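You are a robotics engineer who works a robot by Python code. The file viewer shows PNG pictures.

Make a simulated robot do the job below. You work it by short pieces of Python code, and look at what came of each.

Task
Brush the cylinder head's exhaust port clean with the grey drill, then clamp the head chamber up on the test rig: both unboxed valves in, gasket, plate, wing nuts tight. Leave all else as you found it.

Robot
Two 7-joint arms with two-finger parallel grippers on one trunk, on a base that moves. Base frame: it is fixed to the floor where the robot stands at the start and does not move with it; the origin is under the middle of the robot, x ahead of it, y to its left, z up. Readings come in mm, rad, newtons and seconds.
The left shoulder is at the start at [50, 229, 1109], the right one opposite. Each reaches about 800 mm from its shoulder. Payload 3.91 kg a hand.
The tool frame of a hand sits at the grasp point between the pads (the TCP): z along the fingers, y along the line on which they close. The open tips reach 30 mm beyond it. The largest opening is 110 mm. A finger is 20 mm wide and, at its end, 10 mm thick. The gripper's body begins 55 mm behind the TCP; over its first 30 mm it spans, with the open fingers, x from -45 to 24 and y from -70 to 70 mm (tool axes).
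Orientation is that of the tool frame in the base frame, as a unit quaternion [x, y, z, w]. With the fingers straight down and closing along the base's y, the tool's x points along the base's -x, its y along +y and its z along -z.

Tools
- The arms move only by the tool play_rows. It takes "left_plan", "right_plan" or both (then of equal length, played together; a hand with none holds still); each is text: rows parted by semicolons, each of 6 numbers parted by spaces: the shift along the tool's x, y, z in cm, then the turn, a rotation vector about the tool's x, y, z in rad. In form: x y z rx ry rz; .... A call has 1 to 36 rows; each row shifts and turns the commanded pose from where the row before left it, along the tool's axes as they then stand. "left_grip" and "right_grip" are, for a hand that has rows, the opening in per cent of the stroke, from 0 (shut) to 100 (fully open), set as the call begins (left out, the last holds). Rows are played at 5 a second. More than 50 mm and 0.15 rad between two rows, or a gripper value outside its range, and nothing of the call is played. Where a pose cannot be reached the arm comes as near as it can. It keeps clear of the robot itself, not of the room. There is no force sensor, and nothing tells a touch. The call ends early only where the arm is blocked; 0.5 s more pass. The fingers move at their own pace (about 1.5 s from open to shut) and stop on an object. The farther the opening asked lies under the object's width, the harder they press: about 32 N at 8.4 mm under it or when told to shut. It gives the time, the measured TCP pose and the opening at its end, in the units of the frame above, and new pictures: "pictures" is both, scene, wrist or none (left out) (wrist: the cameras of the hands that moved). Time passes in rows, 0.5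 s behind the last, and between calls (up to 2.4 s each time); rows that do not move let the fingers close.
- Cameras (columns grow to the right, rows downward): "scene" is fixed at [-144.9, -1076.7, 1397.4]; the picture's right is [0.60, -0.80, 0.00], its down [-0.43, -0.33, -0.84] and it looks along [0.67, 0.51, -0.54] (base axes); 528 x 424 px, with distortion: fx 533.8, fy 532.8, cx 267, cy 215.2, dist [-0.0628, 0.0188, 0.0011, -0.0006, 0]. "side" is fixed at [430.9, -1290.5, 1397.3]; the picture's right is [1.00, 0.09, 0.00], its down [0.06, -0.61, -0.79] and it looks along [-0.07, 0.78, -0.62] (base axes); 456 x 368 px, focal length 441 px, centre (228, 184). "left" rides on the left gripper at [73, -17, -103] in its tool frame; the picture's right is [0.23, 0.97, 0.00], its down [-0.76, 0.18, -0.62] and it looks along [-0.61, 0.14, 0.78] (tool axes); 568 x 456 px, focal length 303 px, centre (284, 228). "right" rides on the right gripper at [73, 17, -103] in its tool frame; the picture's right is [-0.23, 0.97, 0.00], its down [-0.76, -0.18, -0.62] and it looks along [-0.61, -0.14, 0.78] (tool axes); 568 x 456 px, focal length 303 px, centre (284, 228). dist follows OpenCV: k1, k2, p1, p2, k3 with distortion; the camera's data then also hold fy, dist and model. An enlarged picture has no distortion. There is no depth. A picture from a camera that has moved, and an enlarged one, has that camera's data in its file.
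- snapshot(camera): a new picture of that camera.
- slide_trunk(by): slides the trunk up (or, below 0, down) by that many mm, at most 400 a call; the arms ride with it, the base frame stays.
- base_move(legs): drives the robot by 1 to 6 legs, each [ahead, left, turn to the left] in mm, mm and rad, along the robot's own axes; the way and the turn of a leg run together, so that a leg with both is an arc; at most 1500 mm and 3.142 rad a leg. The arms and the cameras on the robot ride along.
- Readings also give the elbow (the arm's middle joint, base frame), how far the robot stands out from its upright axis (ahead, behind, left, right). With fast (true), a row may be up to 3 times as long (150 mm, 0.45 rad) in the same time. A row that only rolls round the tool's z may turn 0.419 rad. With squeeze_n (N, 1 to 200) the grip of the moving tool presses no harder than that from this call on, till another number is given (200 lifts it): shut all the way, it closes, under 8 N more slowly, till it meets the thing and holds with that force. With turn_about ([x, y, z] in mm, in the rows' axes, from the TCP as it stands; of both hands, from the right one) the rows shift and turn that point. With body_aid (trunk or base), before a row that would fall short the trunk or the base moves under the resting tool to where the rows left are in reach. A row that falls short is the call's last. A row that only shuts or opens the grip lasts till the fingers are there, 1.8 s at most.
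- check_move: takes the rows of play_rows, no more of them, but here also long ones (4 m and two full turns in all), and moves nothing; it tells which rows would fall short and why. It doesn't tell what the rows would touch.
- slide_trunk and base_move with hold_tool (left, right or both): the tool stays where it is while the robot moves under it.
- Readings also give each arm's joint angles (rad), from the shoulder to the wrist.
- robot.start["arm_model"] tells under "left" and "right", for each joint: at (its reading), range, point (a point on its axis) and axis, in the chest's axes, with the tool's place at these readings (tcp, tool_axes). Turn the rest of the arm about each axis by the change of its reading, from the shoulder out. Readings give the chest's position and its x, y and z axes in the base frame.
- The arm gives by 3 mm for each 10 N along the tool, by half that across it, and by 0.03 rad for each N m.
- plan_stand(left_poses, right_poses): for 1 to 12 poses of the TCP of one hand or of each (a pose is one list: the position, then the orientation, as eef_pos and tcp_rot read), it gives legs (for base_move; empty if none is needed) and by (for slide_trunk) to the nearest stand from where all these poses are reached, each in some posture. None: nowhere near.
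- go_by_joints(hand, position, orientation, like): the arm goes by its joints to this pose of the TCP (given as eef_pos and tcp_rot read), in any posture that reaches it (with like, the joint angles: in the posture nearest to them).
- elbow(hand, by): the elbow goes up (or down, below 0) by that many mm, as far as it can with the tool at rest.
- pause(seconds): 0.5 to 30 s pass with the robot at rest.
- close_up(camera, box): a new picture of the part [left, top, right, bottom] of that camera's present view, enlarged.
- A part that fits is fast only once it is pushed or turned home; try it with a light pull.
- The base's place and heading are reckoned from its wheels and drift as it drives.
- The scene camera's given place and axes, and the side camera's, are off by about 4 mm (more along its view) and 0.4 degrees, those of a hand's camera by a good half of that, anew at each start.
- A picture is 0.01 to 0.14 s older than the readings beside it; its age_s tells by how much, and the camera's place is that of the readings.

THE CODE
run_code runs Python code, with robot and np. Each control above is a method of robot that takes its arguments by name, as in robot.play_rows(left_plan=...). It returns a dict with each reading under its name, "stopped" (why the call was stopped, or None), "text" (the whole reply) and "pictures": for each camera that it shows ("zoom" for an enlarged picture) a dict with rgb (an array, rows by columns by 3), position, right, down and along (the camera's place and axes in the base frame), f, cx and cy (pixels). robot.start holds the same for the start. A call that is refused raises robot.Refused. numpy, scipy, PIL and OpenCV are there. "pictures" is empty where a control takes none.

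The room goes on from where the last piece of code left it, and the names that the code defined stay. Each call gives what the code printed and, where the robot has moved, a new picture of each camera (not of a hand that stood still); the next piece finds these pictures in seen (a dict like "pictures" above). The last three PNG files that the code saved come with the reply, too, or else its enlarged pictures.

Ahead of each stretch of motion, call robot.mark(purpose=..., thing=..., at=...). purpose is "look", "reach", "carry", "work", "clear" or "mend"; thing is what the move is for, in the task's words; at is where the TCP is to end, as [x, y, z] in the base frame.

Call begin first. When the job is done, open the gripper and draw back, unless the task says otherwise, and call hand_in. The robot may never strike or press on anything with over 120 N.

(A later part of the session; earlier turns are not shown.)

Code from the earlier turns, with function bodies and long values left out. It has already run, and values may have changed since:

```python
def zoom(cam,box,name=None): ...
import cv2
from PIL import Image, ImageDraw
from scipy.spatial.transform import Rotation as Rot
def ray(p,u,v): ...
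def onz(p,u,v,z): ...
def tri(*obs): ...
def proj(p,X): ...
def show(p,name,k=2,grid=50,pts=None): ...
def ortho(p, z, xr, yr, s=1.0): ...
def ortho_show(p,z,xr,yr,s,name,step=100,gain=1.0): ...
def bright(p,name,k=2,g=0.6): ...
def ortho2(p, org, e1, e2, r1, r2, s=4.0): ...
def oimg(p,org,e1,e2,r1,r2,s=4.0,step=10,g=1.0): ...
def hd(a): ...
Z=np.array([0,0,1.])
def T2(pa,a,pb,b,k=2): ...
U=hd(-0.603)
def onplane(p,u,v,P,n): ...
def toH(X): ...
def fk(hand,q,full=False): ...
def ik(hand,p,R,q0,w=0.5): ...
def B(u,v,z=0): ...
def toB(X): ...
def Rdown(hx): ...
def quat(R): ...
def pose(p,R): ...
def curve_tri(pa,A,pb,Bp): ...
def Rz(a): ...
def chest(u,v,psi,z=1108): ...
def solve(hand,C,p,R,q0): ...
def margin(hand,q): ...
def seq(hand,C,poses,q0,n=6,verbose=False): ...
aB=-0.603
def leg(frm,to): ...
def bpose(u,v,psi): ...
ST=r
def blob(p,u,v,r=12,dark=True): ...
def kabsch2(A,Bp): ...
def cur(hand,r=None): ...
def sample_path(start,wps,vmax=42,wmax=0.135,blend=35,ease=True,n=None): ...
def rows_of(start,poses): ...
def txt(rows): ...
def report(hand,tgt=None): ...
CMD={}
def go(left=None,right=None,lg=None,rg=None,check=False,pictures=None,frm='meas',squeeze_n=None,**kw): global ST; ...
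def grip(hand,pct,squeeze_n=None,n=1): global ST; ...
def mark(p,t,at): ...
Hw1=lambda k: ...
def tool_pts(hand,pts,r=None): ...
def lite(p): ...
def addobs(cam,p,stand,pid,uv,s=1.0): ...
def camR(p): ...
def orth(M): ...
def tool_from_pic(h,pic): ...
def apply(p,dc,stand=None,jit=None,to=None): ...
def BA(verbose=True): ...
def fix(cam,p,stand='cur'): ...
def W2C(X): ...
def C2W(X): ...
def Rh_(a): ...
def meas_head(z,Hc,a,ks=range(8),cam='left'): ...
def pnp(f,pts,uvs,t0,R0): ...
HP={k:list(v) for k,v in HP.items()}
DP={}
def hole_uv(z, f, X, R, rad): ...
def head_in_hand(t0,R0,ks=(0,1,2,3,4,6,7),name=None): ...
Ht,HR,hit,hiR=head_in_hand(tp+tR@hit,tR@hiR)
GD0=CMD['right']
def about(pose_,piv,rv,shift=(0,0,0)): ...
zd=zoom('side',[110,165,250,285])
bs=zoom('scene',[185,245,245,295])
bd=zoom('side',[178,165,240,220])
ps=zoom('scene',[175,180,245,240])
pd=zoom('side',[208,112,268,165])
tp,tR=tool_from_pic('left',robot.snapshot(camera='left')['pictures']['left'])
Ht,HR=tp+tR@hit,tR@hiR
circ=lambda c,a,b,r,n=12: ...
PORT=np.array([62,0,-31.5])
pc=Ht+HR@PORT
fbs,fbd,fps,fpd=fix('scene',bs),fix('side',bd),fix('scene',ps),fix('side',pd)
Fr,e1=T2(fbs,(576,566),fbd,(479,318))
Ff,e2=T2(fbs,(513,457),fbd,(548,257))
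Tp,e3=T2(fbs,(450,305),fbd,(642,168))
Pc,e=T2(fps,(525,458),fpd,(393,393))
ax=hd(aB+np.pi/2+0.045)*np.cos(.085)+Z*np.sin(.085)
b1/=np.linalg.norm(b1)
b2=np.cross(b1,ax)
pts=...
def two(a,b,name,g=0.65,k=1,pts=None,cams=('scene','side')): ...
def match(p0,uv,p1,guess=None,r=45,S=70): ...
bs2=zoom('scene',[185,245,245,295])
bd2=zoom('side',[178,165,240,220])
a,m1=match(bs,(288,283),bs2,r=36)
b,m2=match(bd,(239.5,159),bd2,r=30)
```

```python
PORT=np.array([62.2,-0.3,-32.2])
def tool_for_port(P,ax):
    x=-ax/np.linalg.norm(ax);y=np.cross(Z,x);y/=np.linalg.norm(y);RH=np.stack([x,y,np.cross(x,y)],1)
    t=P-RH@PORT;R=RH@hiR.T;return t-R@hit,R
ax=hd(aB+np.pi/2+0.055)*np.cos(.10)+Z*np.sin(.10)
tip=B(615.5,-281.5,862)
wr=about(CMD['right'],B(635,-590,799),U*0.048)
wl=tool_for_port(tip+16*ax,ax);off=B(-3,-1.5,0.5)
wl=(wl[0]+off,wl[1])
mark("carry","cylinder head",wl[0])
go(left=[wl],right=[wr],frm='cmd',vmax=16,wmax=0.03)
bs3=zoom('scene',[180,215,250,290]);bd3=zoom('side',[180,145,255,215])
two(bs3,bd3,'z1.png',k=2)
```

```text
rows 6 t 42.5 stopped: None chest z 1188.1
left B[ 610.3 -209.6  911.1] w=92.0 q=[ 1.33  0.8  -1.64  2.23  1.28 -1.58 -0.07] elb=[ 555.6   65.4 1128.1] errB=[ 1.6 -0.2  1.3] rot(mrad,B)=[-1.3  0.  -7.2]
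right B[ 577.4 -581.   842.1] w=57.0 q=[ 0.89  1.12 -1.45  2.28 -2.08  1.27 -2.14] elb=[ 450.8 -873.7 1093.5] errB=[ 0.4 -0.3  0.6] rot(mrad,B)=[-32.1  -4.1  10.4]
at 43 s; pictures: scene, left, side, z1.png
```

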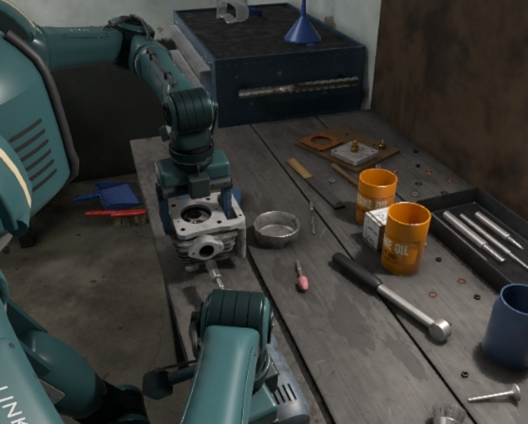

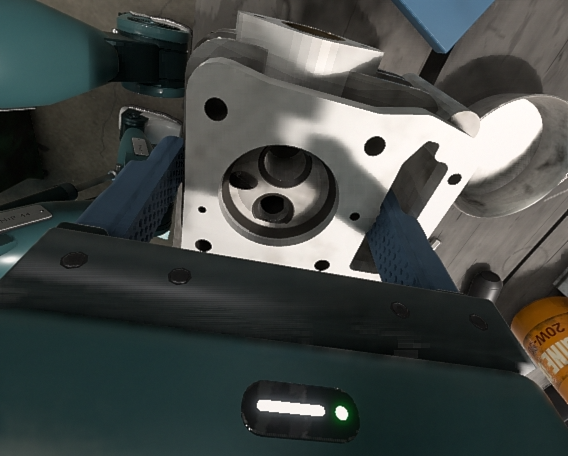

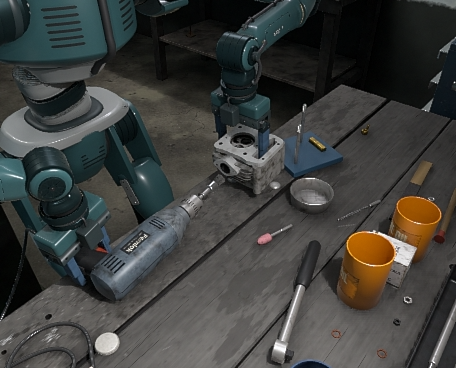

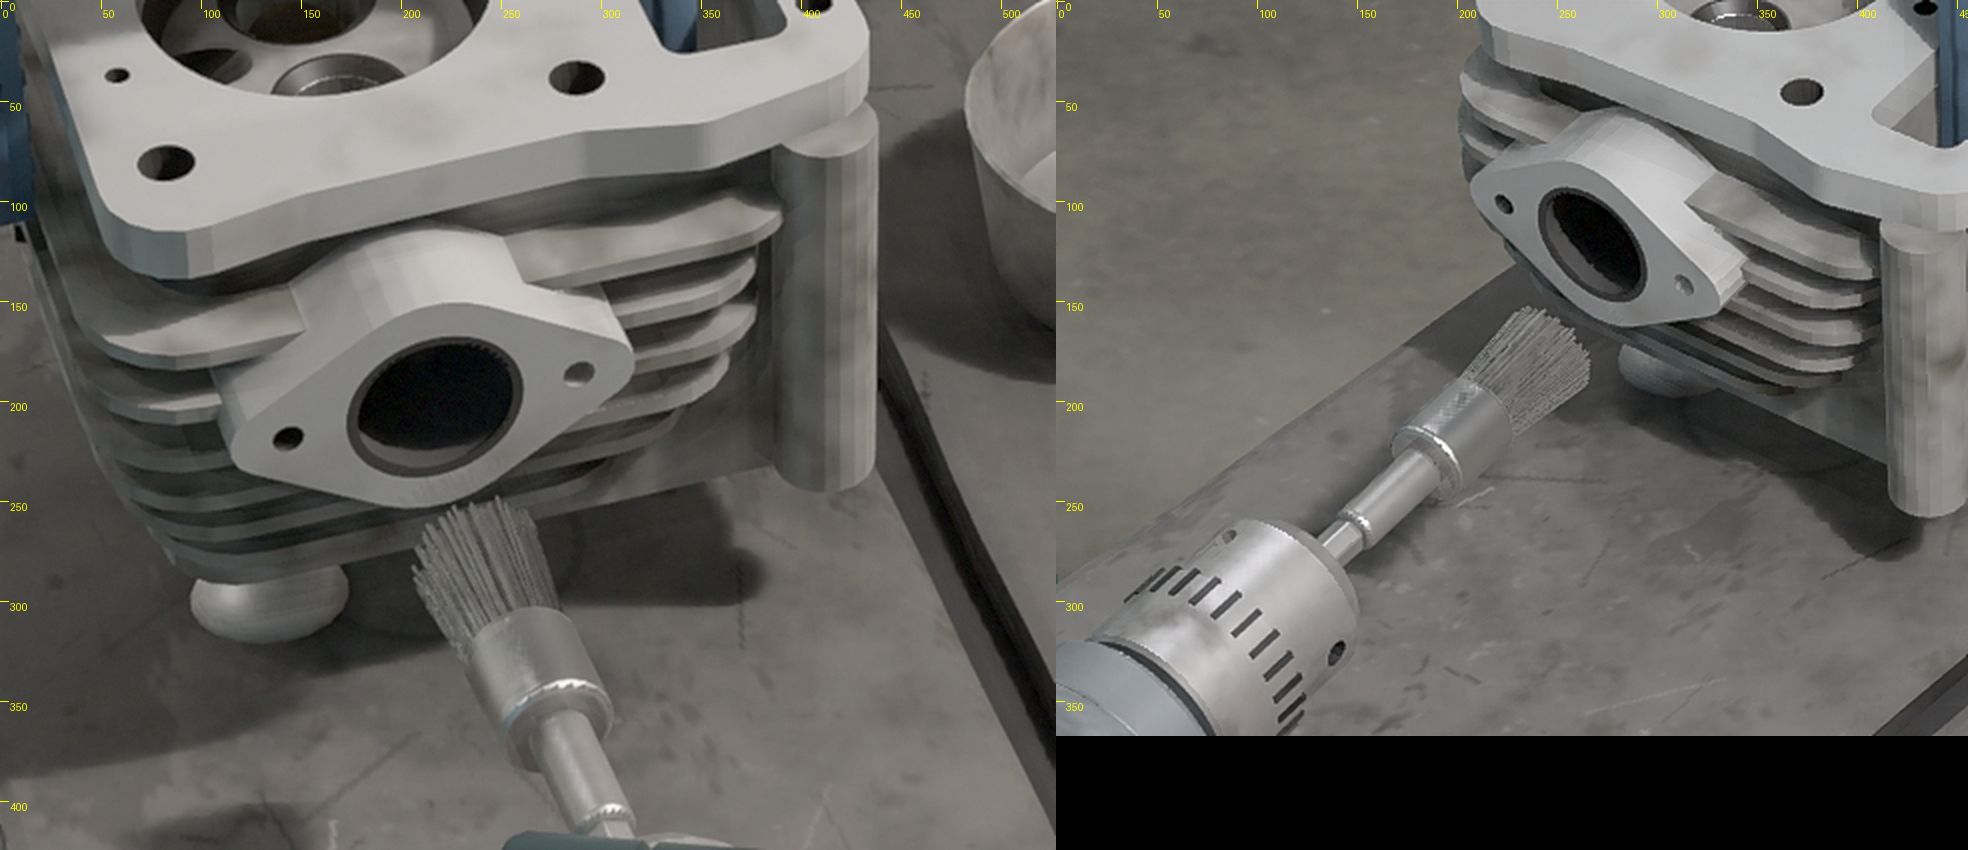

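```python
fs3,fd3=fix('scene',bs3),fix('side',bd3)
Pc,e=T2(fs3,(434.5,406.5),fd3,(1593-1056,244.5));print('port',toB(Pc),e)
Fr,e1=T2(fs3,(558,726),fd3,(1427-1056,464));print('ferrule',toB(Fr),e1)
Sh,e1=T2(fs3,(608,830),fd3,(1354-1056,531));print('shank',toB(Sh),e1)
Tp,e3=T2(fs3,(476,553),fd3,(1554-1056,348));print('tip',toB(Tp),e3,toB((Tp-Sh)/np.linalg.norm(Tp-Sh))*1000)
ax2=hd(aB+np.pi/2+0.058)*np.cos(.07)+Z*np.sin(.07)
b1=np.cross(ax2,Z);b1/=np.linalg.norm(b1);b2=np.cross(b1,ax2)
pts=circ(Fr,b1,b2,8.5)+circ(Fr+16*ax2,b1,b2,8.5)+circ(Fr+37*ax2,b1,b2,10.5)+circ(Fr-70*ax2,b1,b2,21,24)+circ(Pc,b1,b2,13)+[Fr-k*ax2 for k in (0,10,20,30,40,60,80)]
two(bs3,bd3,'z1.png',k=2,pts=pts)
zd3=zoom('side',[80,190,220,310]);show(zd3,'z2.png')
```

```text
port [ 613.  -265.9  865.2] [0.2, 0.2]
ferrule [ 617.6 -319.9  846.1] [0.1, 0.1]
shank [ 619.2 -342.1  844.6] [0.1, 0.1]
tip [ 614.8 -280.   848.5] [0.6, 0.6] [-70.5 995.5  62.9]
at 45 s; pictures: z1.png, z2.png
```

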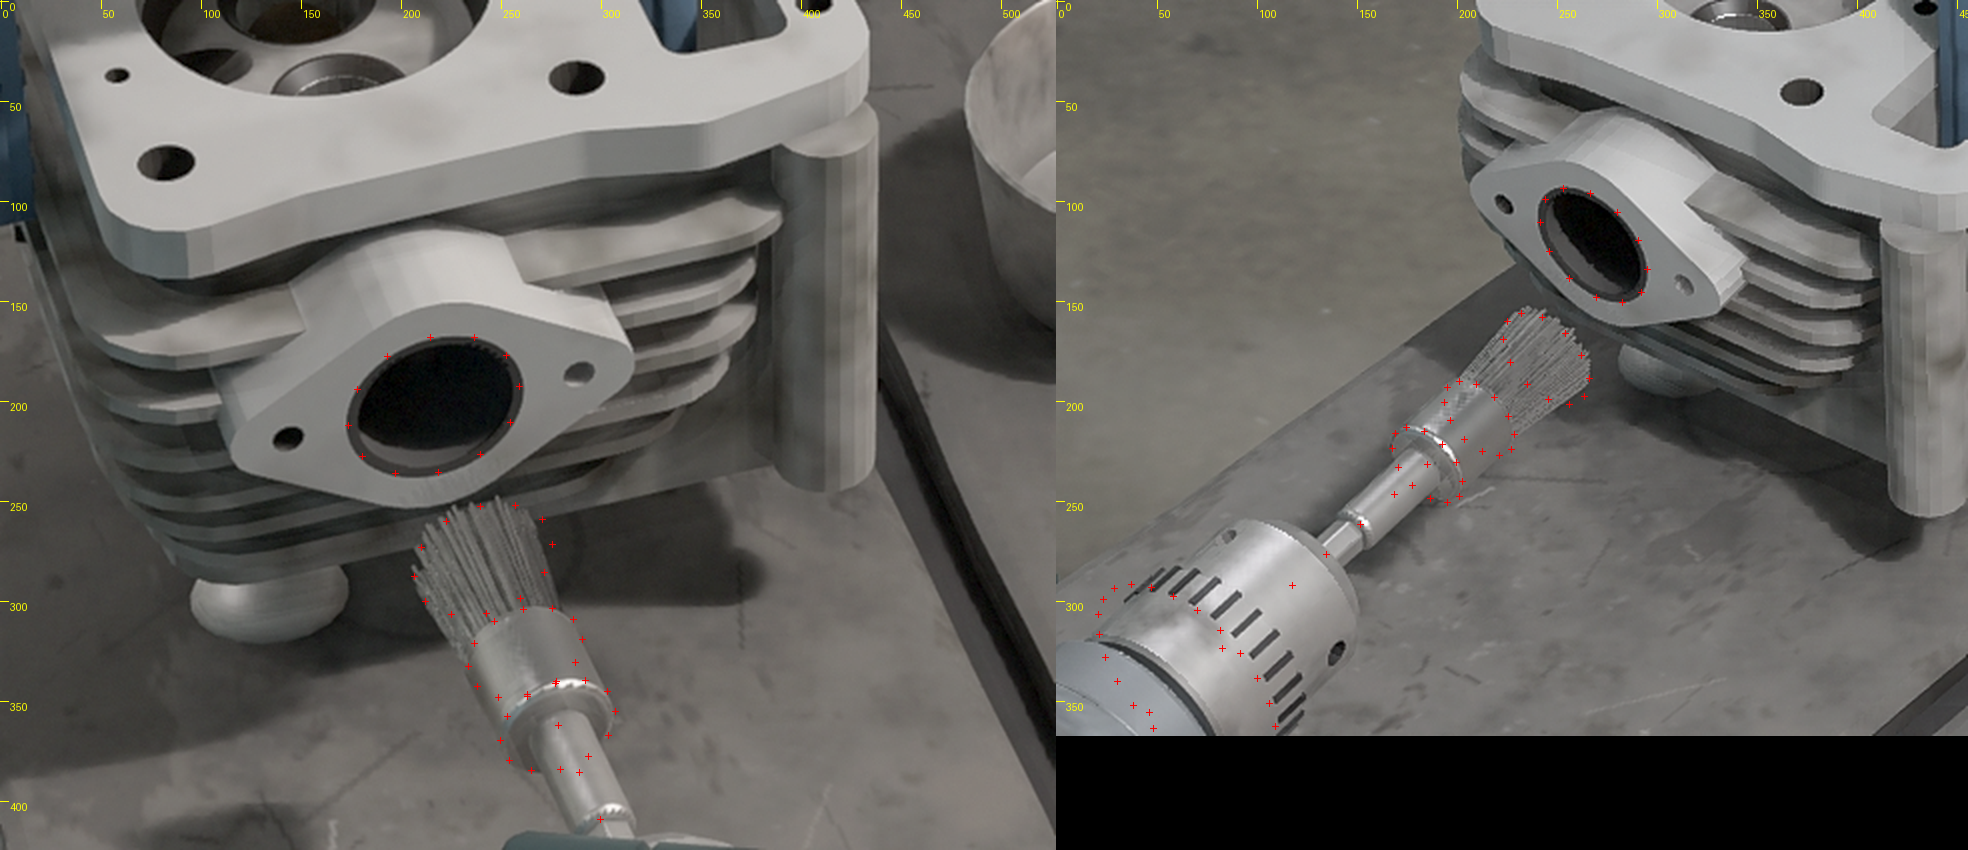

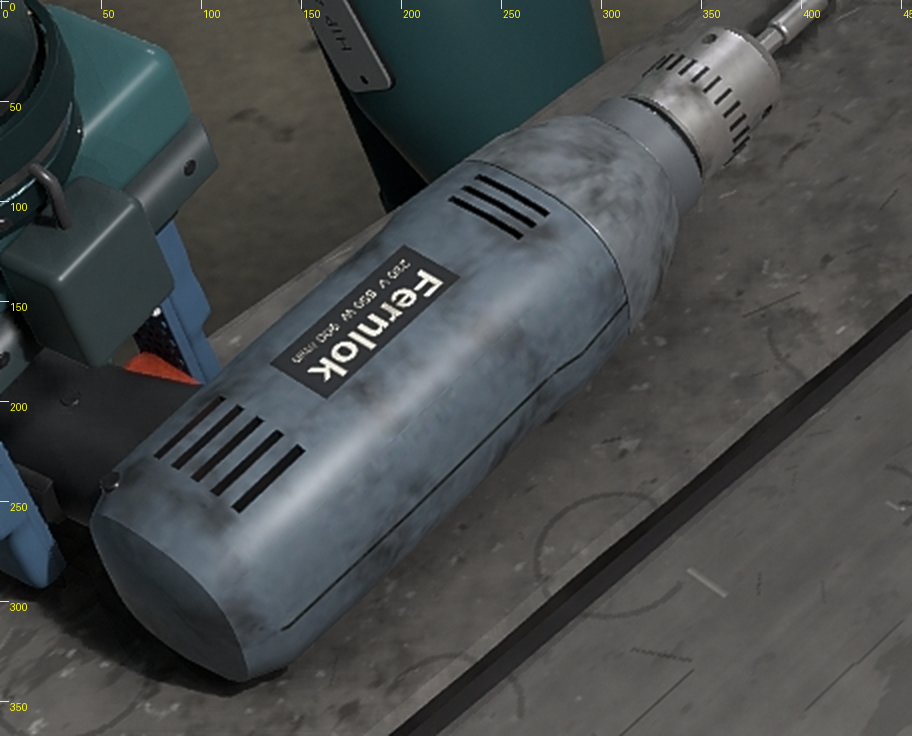

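```python
zr7=zoom('right',[120,0,430,280]);bright(zr7,'z1.png',g=0.5)
rp,rR=tool_from_pic('right',zr7);print('right tool',toB(rp),'rot since grasp',toB(1000*Rot.from_matrix(rR@GD0[1].T).as_rotvec()))
ax0=hd(aB+np.pi/2+0.045)
DP['fr']=DP['tip']-39*ax0
f=fix('side',zd3)
pts=[DP[k]-DP['dm'] for k in ('c1','c2','c3','c4','sb','dm','fr','fr')]
uv=[np.array(x)/2-.25 for x in [(405,246),(327,398),(460,276),(271,364),(110,483),(70,399),(558,726),(1427-1056,464)]]
t,R,e=pnp([f]*6+[fs3,fd3],pts,uv,DP['dm']+B(-20,-110,10),np.eye(3))
print(toB(t),toB(1000*Rot.from_matrix(R).as_rotvec()),e)
for n,X in [('tail axis',B(654,-495,831)),('belly axis',B(647,-330,830.5))]: print(n,toB(t+R@(X-DP['dm'])))
print('dm in tool now',rR.T@(t-rp),'at grasp',GD0[1].T@(DP['dm']-GD0[0]))
```

```text
right tool [ 576.4 -581.3  842.2] rot since grasp [129.9  -0.5   9.1]
[ 580.1 -584.4  848.1] [ 49.4 123.8  48.6] 0.5980829258288967
tail axis [ 642.3 -606.3  830.9]
belly axis [ 627.9 -442.   839.9]
dm in tool now [-3.2 -3.  -6.2] at grasp [ 5.6  1.  -4.7]
at 47 s; pictures: z1.png
```

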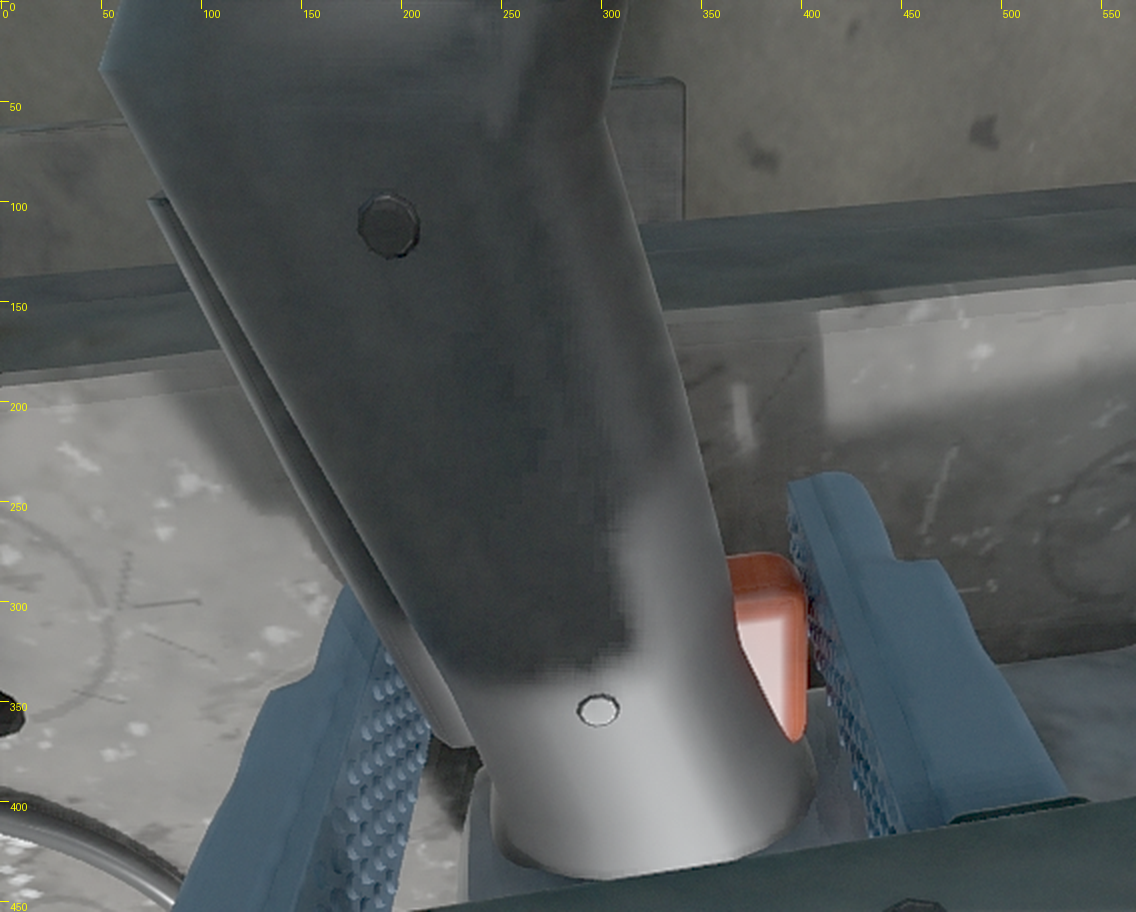

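```python
def axv(yaw,pit): return hd(aB+np.pi/2+yaw)*np.cos(pit)+Z*np.sin(pit)
axb=axv(0.083,0.053);tip=Fr+37*axb;print('tip',toB(tip))
# offset between what is commanded and where the fixed cameras see the port
def port_of(pose_): return pose_[0]+pose_[1]@(hit+hiR@PORT)
OFFP=Pc-port_of(CMD['left']);print('off',toB(OFFP))
def wp(P,ax): return tool_for_port(P-OFFP,ax)
axh=axv(0.09,0.07)
w=[wp(tip+12*axb+2*Z,axh),wp(tip+2.5*axb+1.6*Z,axh)]
mark("work","exhaust port",w[-1][0])
go(left=w,frm='cmd',vmax=6,blend=5)
bs4=zoom('scene',[185,232,245,290]);bd4=zoom('side',[190,155,250,210])
two(bs4,bd4,'z1.png',k=2)
```

```text
tip [ 614.5 -283.   848. ]
off [1.4 1.2 1.1]
rows 6 t 48.3 stopped: None chest z 1188.1
left B[ 610.  -221.4  893.9] w=92.0 q=[ 1.28  0.77 -1.65  2.21  1.23 -1.54 -0.03] elb=[ 558.5   57.6 1119.3] errB=[2.1 1.4 1.3] rot(mrad,B)=[ 1.  -1.7 -3.9]
at 49 s; pictures: scene, left, side, z1.png
```

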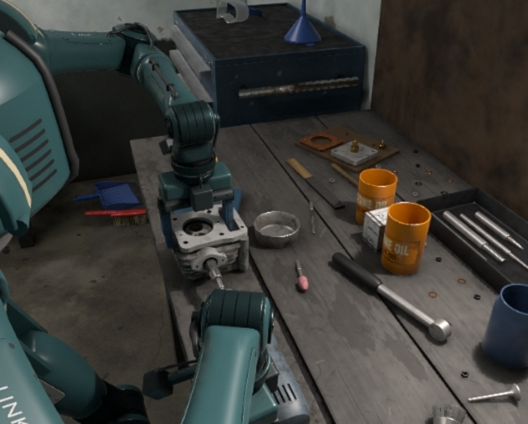

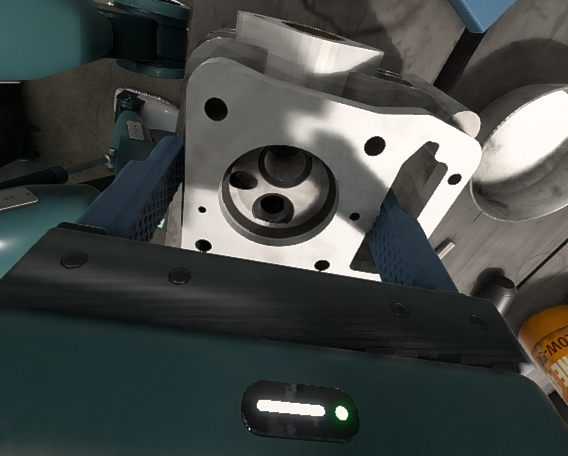

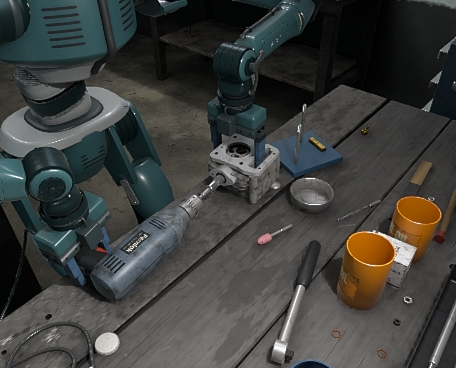

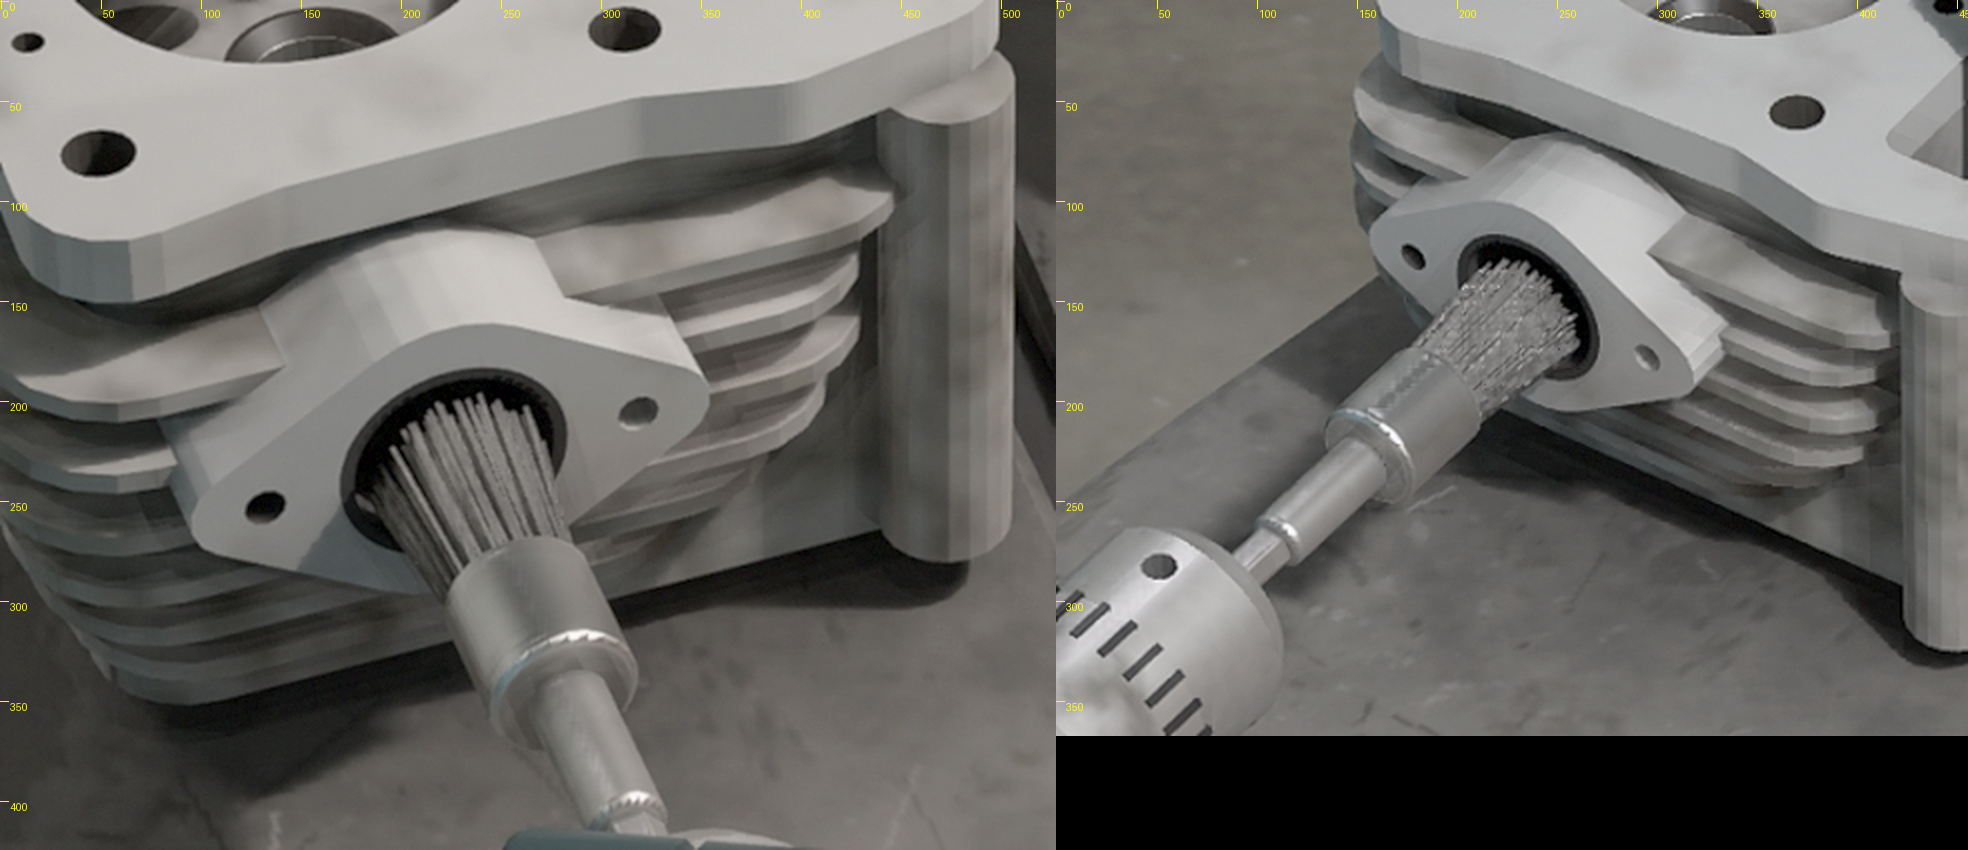

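```python
def look_port(name='z1.png'):
    a=zoom('scene',[185,232,245,290]);b=zoom('side',[185,160,245,215]);two(a,b,name,k=2);return a,b
go(left=[wp(tip-15*axb+2.0*Z,axh)],frm='cmd',vmax=3.5)
report('right',CMD['right'])
bs5,bd5=look_port()
```

```text
rows 7 t 52.1 stopped: None chest z 1188.0
left B[ 612.  -240.2  892.6] w=92.0 q=[ 1.28  0.71 -1.65  2.18  1.23 -1.55  0.01] elb=[ 571.1   40.9 1114.3] errB=[2.8 0.1 0.5] rot(mrad,B)=[ 1.  -1.7 -3.9]
right B[ 577.4 -581.   842. ] w=57.0 q=[ 0.89  1.12 -1.45  2.28 -2.07  1.27 -2.14] elb=[ 450.8 -873.7 1093.5] errB=[ 0.4 -0.3  0.5] rot(mrad,B)=[-33.6  -0.2   8.8]
at 52 s; pictures: scene, left, side, z1.png
```

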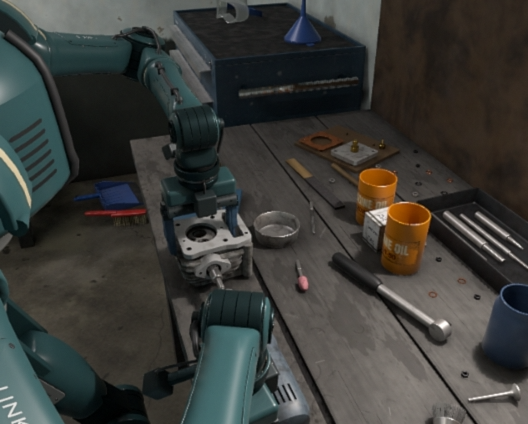

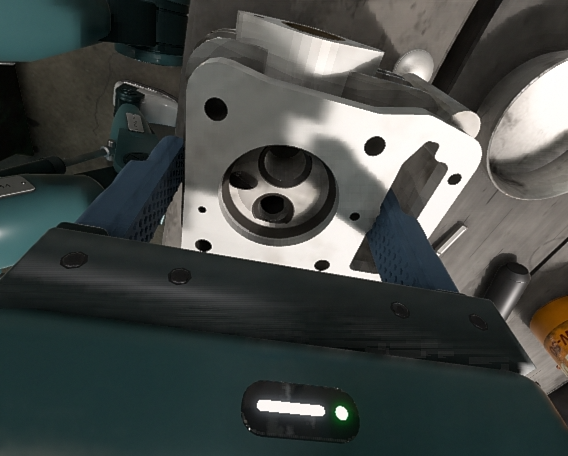

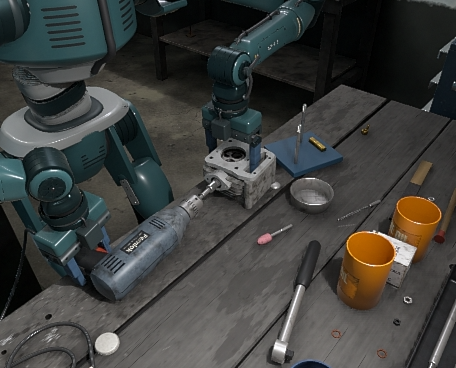

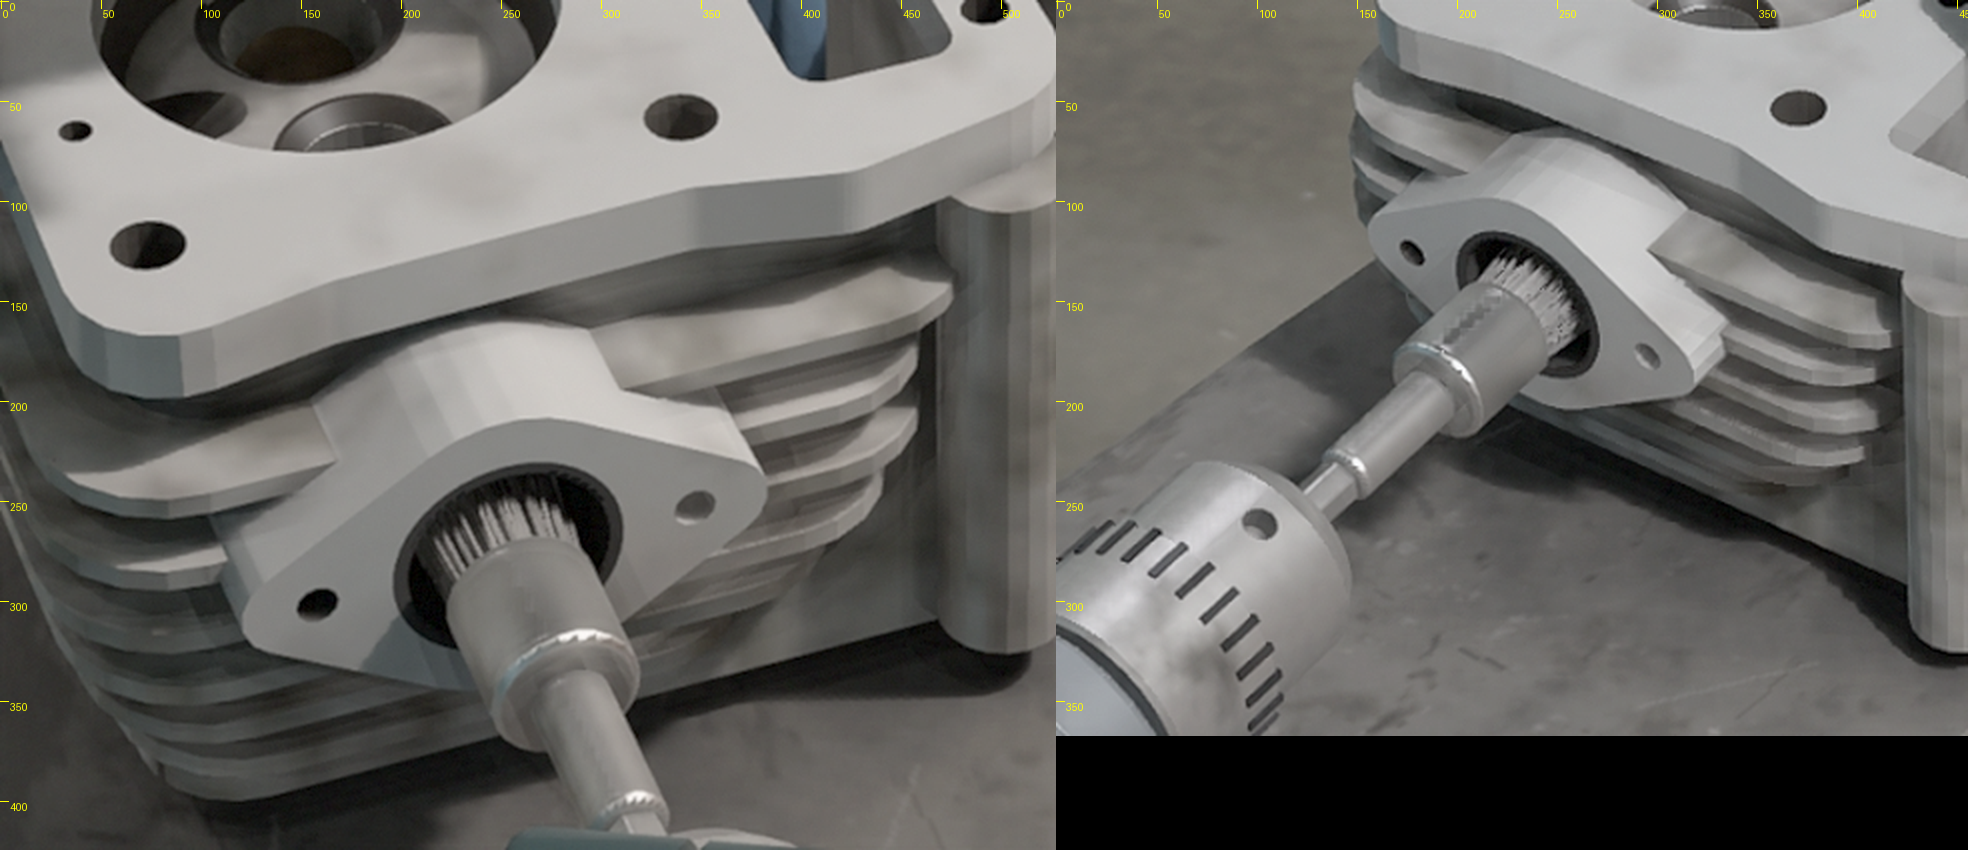

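```python
axh=axv(0.09,0.085)
wr=about(CMD['right'],B(642,-600,799),U*0.02)
go(left=[wp(tip-16*axb+14*Z,axh)],right=[wr],frm='cmd',vmax=2.5)
bs6,bd6=look_port()
```

```text
rows 7 t 55.9 stopped: None chest z 1188.9
left B[ 611.9 -240.8  905.6] w=92.0 q=[ 1.3   0.69 -1.64  2.19  1.26 -1.58  0.02] elb=[ 573.7   40.2 1123.2] errB=[2.4 1.2 0.7] rot(mrad,B)=[ 4.  -2.6 -2.9]
right B[ 577.2 -582.7  841.7] w=57.1 q=[ 0.88  1.14 -1.45  2.28 -2.06  1.23 -2.16] elb=[ 447.4 -877.8 1096.4] errB=[ 0.2 -1.2 -0.2] rot(mrad,B)=[-25.   -1.6   8.2]
at 56 s; pictures: scene, left, side, z1.png
```

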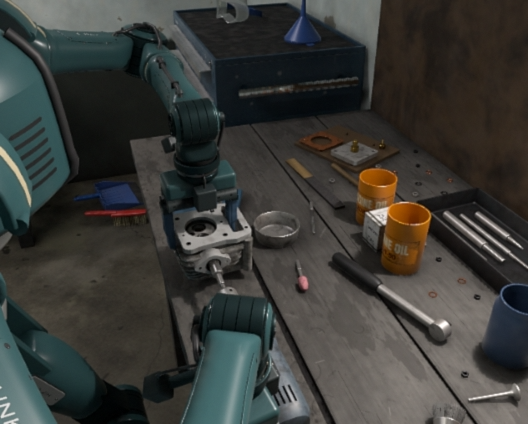

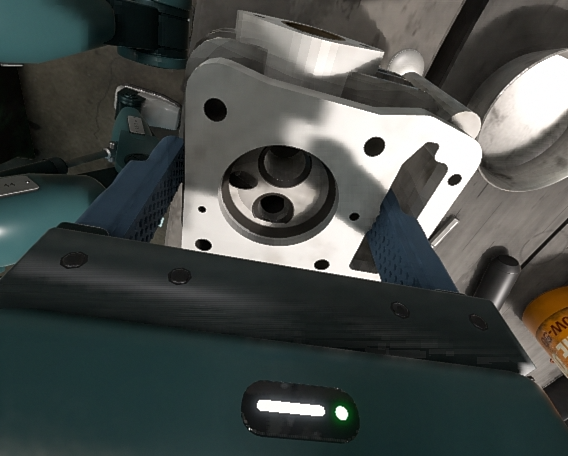

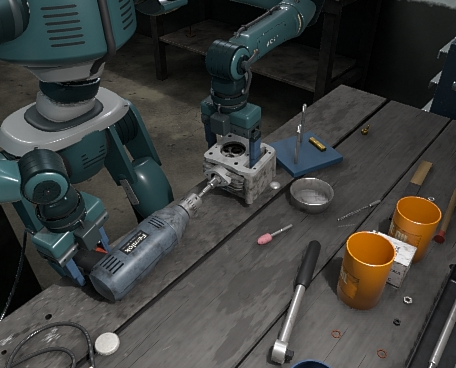

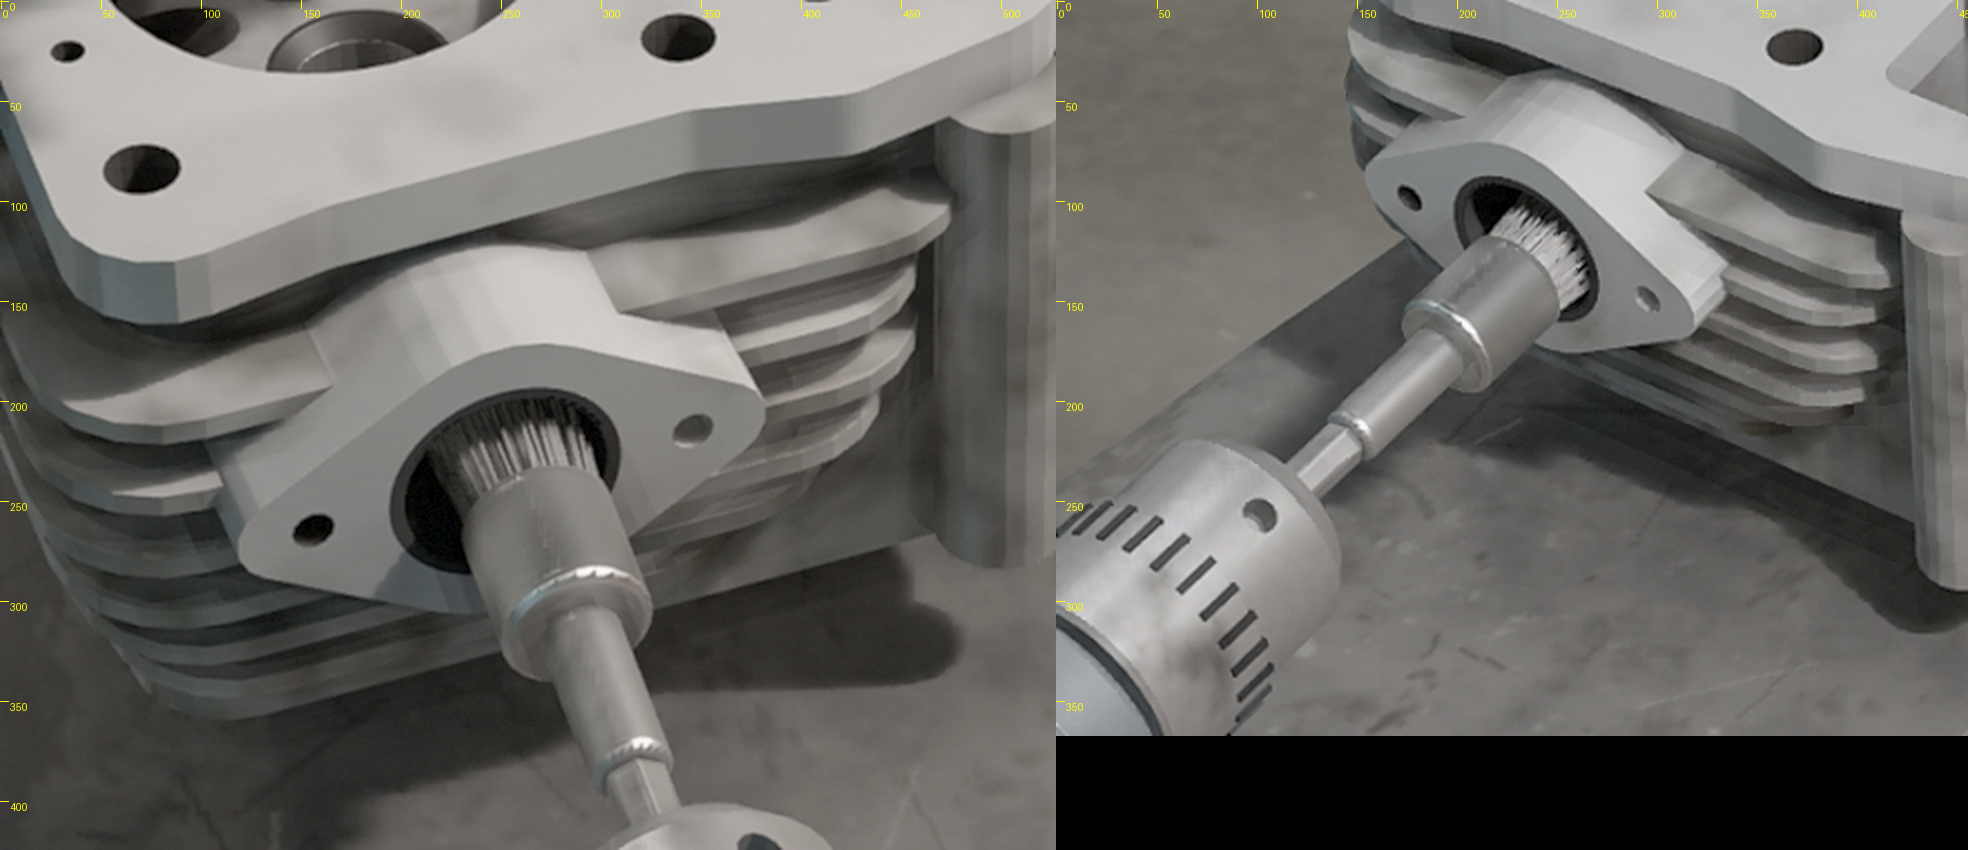

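```python
fs_,fd_=fix('scene',bs6),fix('side',bd6)
Pc,e=T2(fs_,(505,481),fd_,(1527-1056,248));Fr,e1=T2(fs_,(578,624),fd_,(1446-1056,346));Sh,e2=T2(fs_,(638,768),fd_,(1351-1056,436))
print(toB(Pc),toB(Fr),toB(Sh),e,e1,e2,'off',toB(Pc-port_of(CMD['left'])))
axb=axv(0.078,0.085);tip=Fr+37*axb
b1=np.cross(axb,Z);b1/=np.linalg.norm(b1);b2=np.cross(b1,axb)
print('tip rel port (depth, +u, up)',(tip-Pc)@axb,(tip-Pc)@b1,(tip-Pc)@b2)
OFFP=Pc-port_of(CMD['left'])
axh=axv(0.084,0.085)
def play_poses(left=None,right=None,**kw):
    global ST
    a={}
    for h,ps in (('left',left),('right',right)):
        if ps is not None: a[h+'_plan']=txt(rows_of(CMD[h],ps))
    ST=robot.play_rows(**a,**kw)
    print('t',ST['clock'],'stopped:',ST['stopped'])
    for h,ps in (('left',left),('right',right)):
        if ps is not None: CMD[h]=ps[-1]
        report(h,CMD[h])
C0=tip-1.5*b1-2.0*b2   # where the tip would rest if free
def orbit(d0,d1,turns,n,ru=6,rv=5,ph0=np.pi/2):
    out=[]
    for i in range(1,n+1):
        t=i/n;ph=ph0+2*np.pi*turns*t
        out.append(wp(C0-(d0+(d1-d0)*t)*axb+ru*np.cos(ph)*b1+rv*np.sin(ph)*b2,axh))
    return out
play_poses(left=orbit(16,16,2,28))
bs7,bd7=look_port()
```

```text
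[ 616.5 -298.1  859.2] [ 619.3 -319.6  854.9] [ 620.4 -341.6  852. ] [0.3, 0.3] [0.3, 0.3] [0.3, 0.3] off [ 2.1  2.  -1. ]
tip rel port (depth, +u, up) 15.08699060144924 1.1471895245926216 -2.4353627926101193
t 64.1 stopped: None
left B[ 612.  -242.6  906.8] w=92.0 q=[ 1.31  0.69 -1.64  2.18  1.28 -1.58  0.01] elb=[ 574.5   37.9 1124. ] errB=[2.5 0.3 1.4] rot(mrad,B)=[ 2.   3.1 -8.3]
right B[ 576.3 -581.4  842.4] w=57.1 q=[ 0.88  1.13 -1.45  2.28 -2.07  1.24 -2.15] elb=[ 450.5 -874.  1094.1] errB=[-0.7  0.1  0.5] rot(mrad,B)=[-34.3  -5.2   5.9]
at 64 s; pictures: scene, side, z1.png
```

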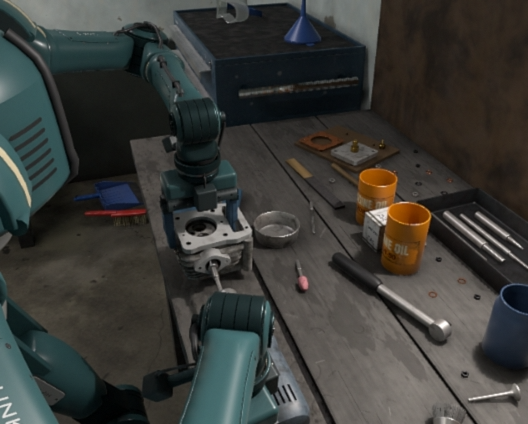

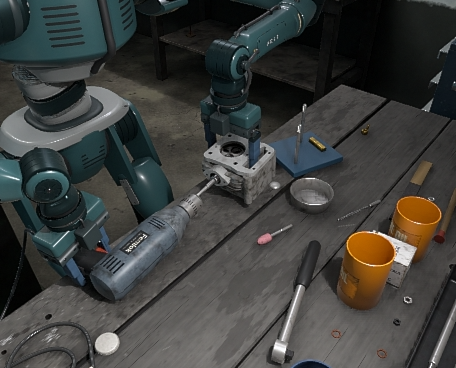

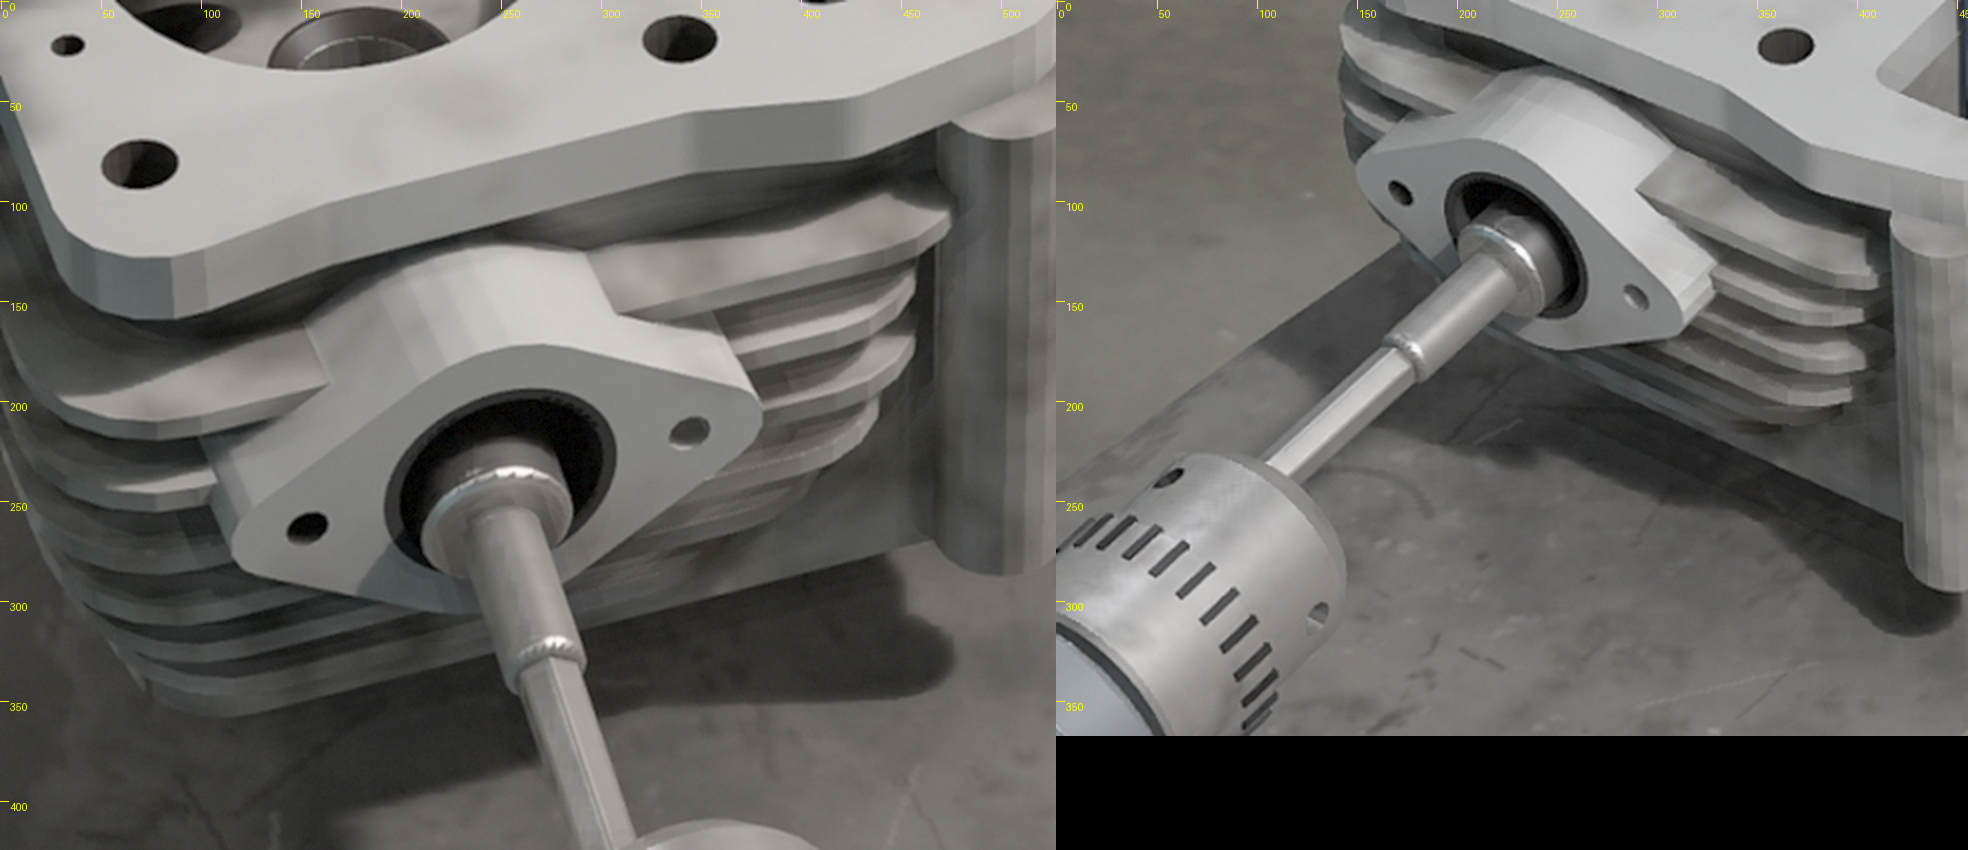

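```python
fs_,fd_=fix('scene',bs7),fix('side',bd7)
Pc,e=T2(fs_,(500,483),fd_,(1516-1056,245));Fr,e1=T2(fs_,(496,523),fd_,(1501-1056,270));Sh,e2=T2(fs_,(551,668),fd_,(1404-1056,358))
print(toB(Pc),toB(Fr),toB(Sh),e,e1,e2,'off',toB(Pc-port_of(CMD['left'])))
a=zoom('side',[182,170,232,215]);b=zoom('scene',[195,255,245,300]);two(b,a,'z1.png',k=2)
bright(zoom('left',[235,135,325,235]),'z2.png',g=0.5)
print(toB((Fr-Sh)/np.linalg.norm(Fr-Sh))*1000)
```

```text
[ 615.7 -299.6  860.2] [ 614.5 -301.8  856.4] [ 615.2 -324.3  853.4] [0.3, 0.3] [0.1, 0.1] [0.3, 0.3] off [ 1.5  1.5 -0.4]
[-27.8 991.  130.8]
at 67 s; pictures: z1.png, z2.png
```

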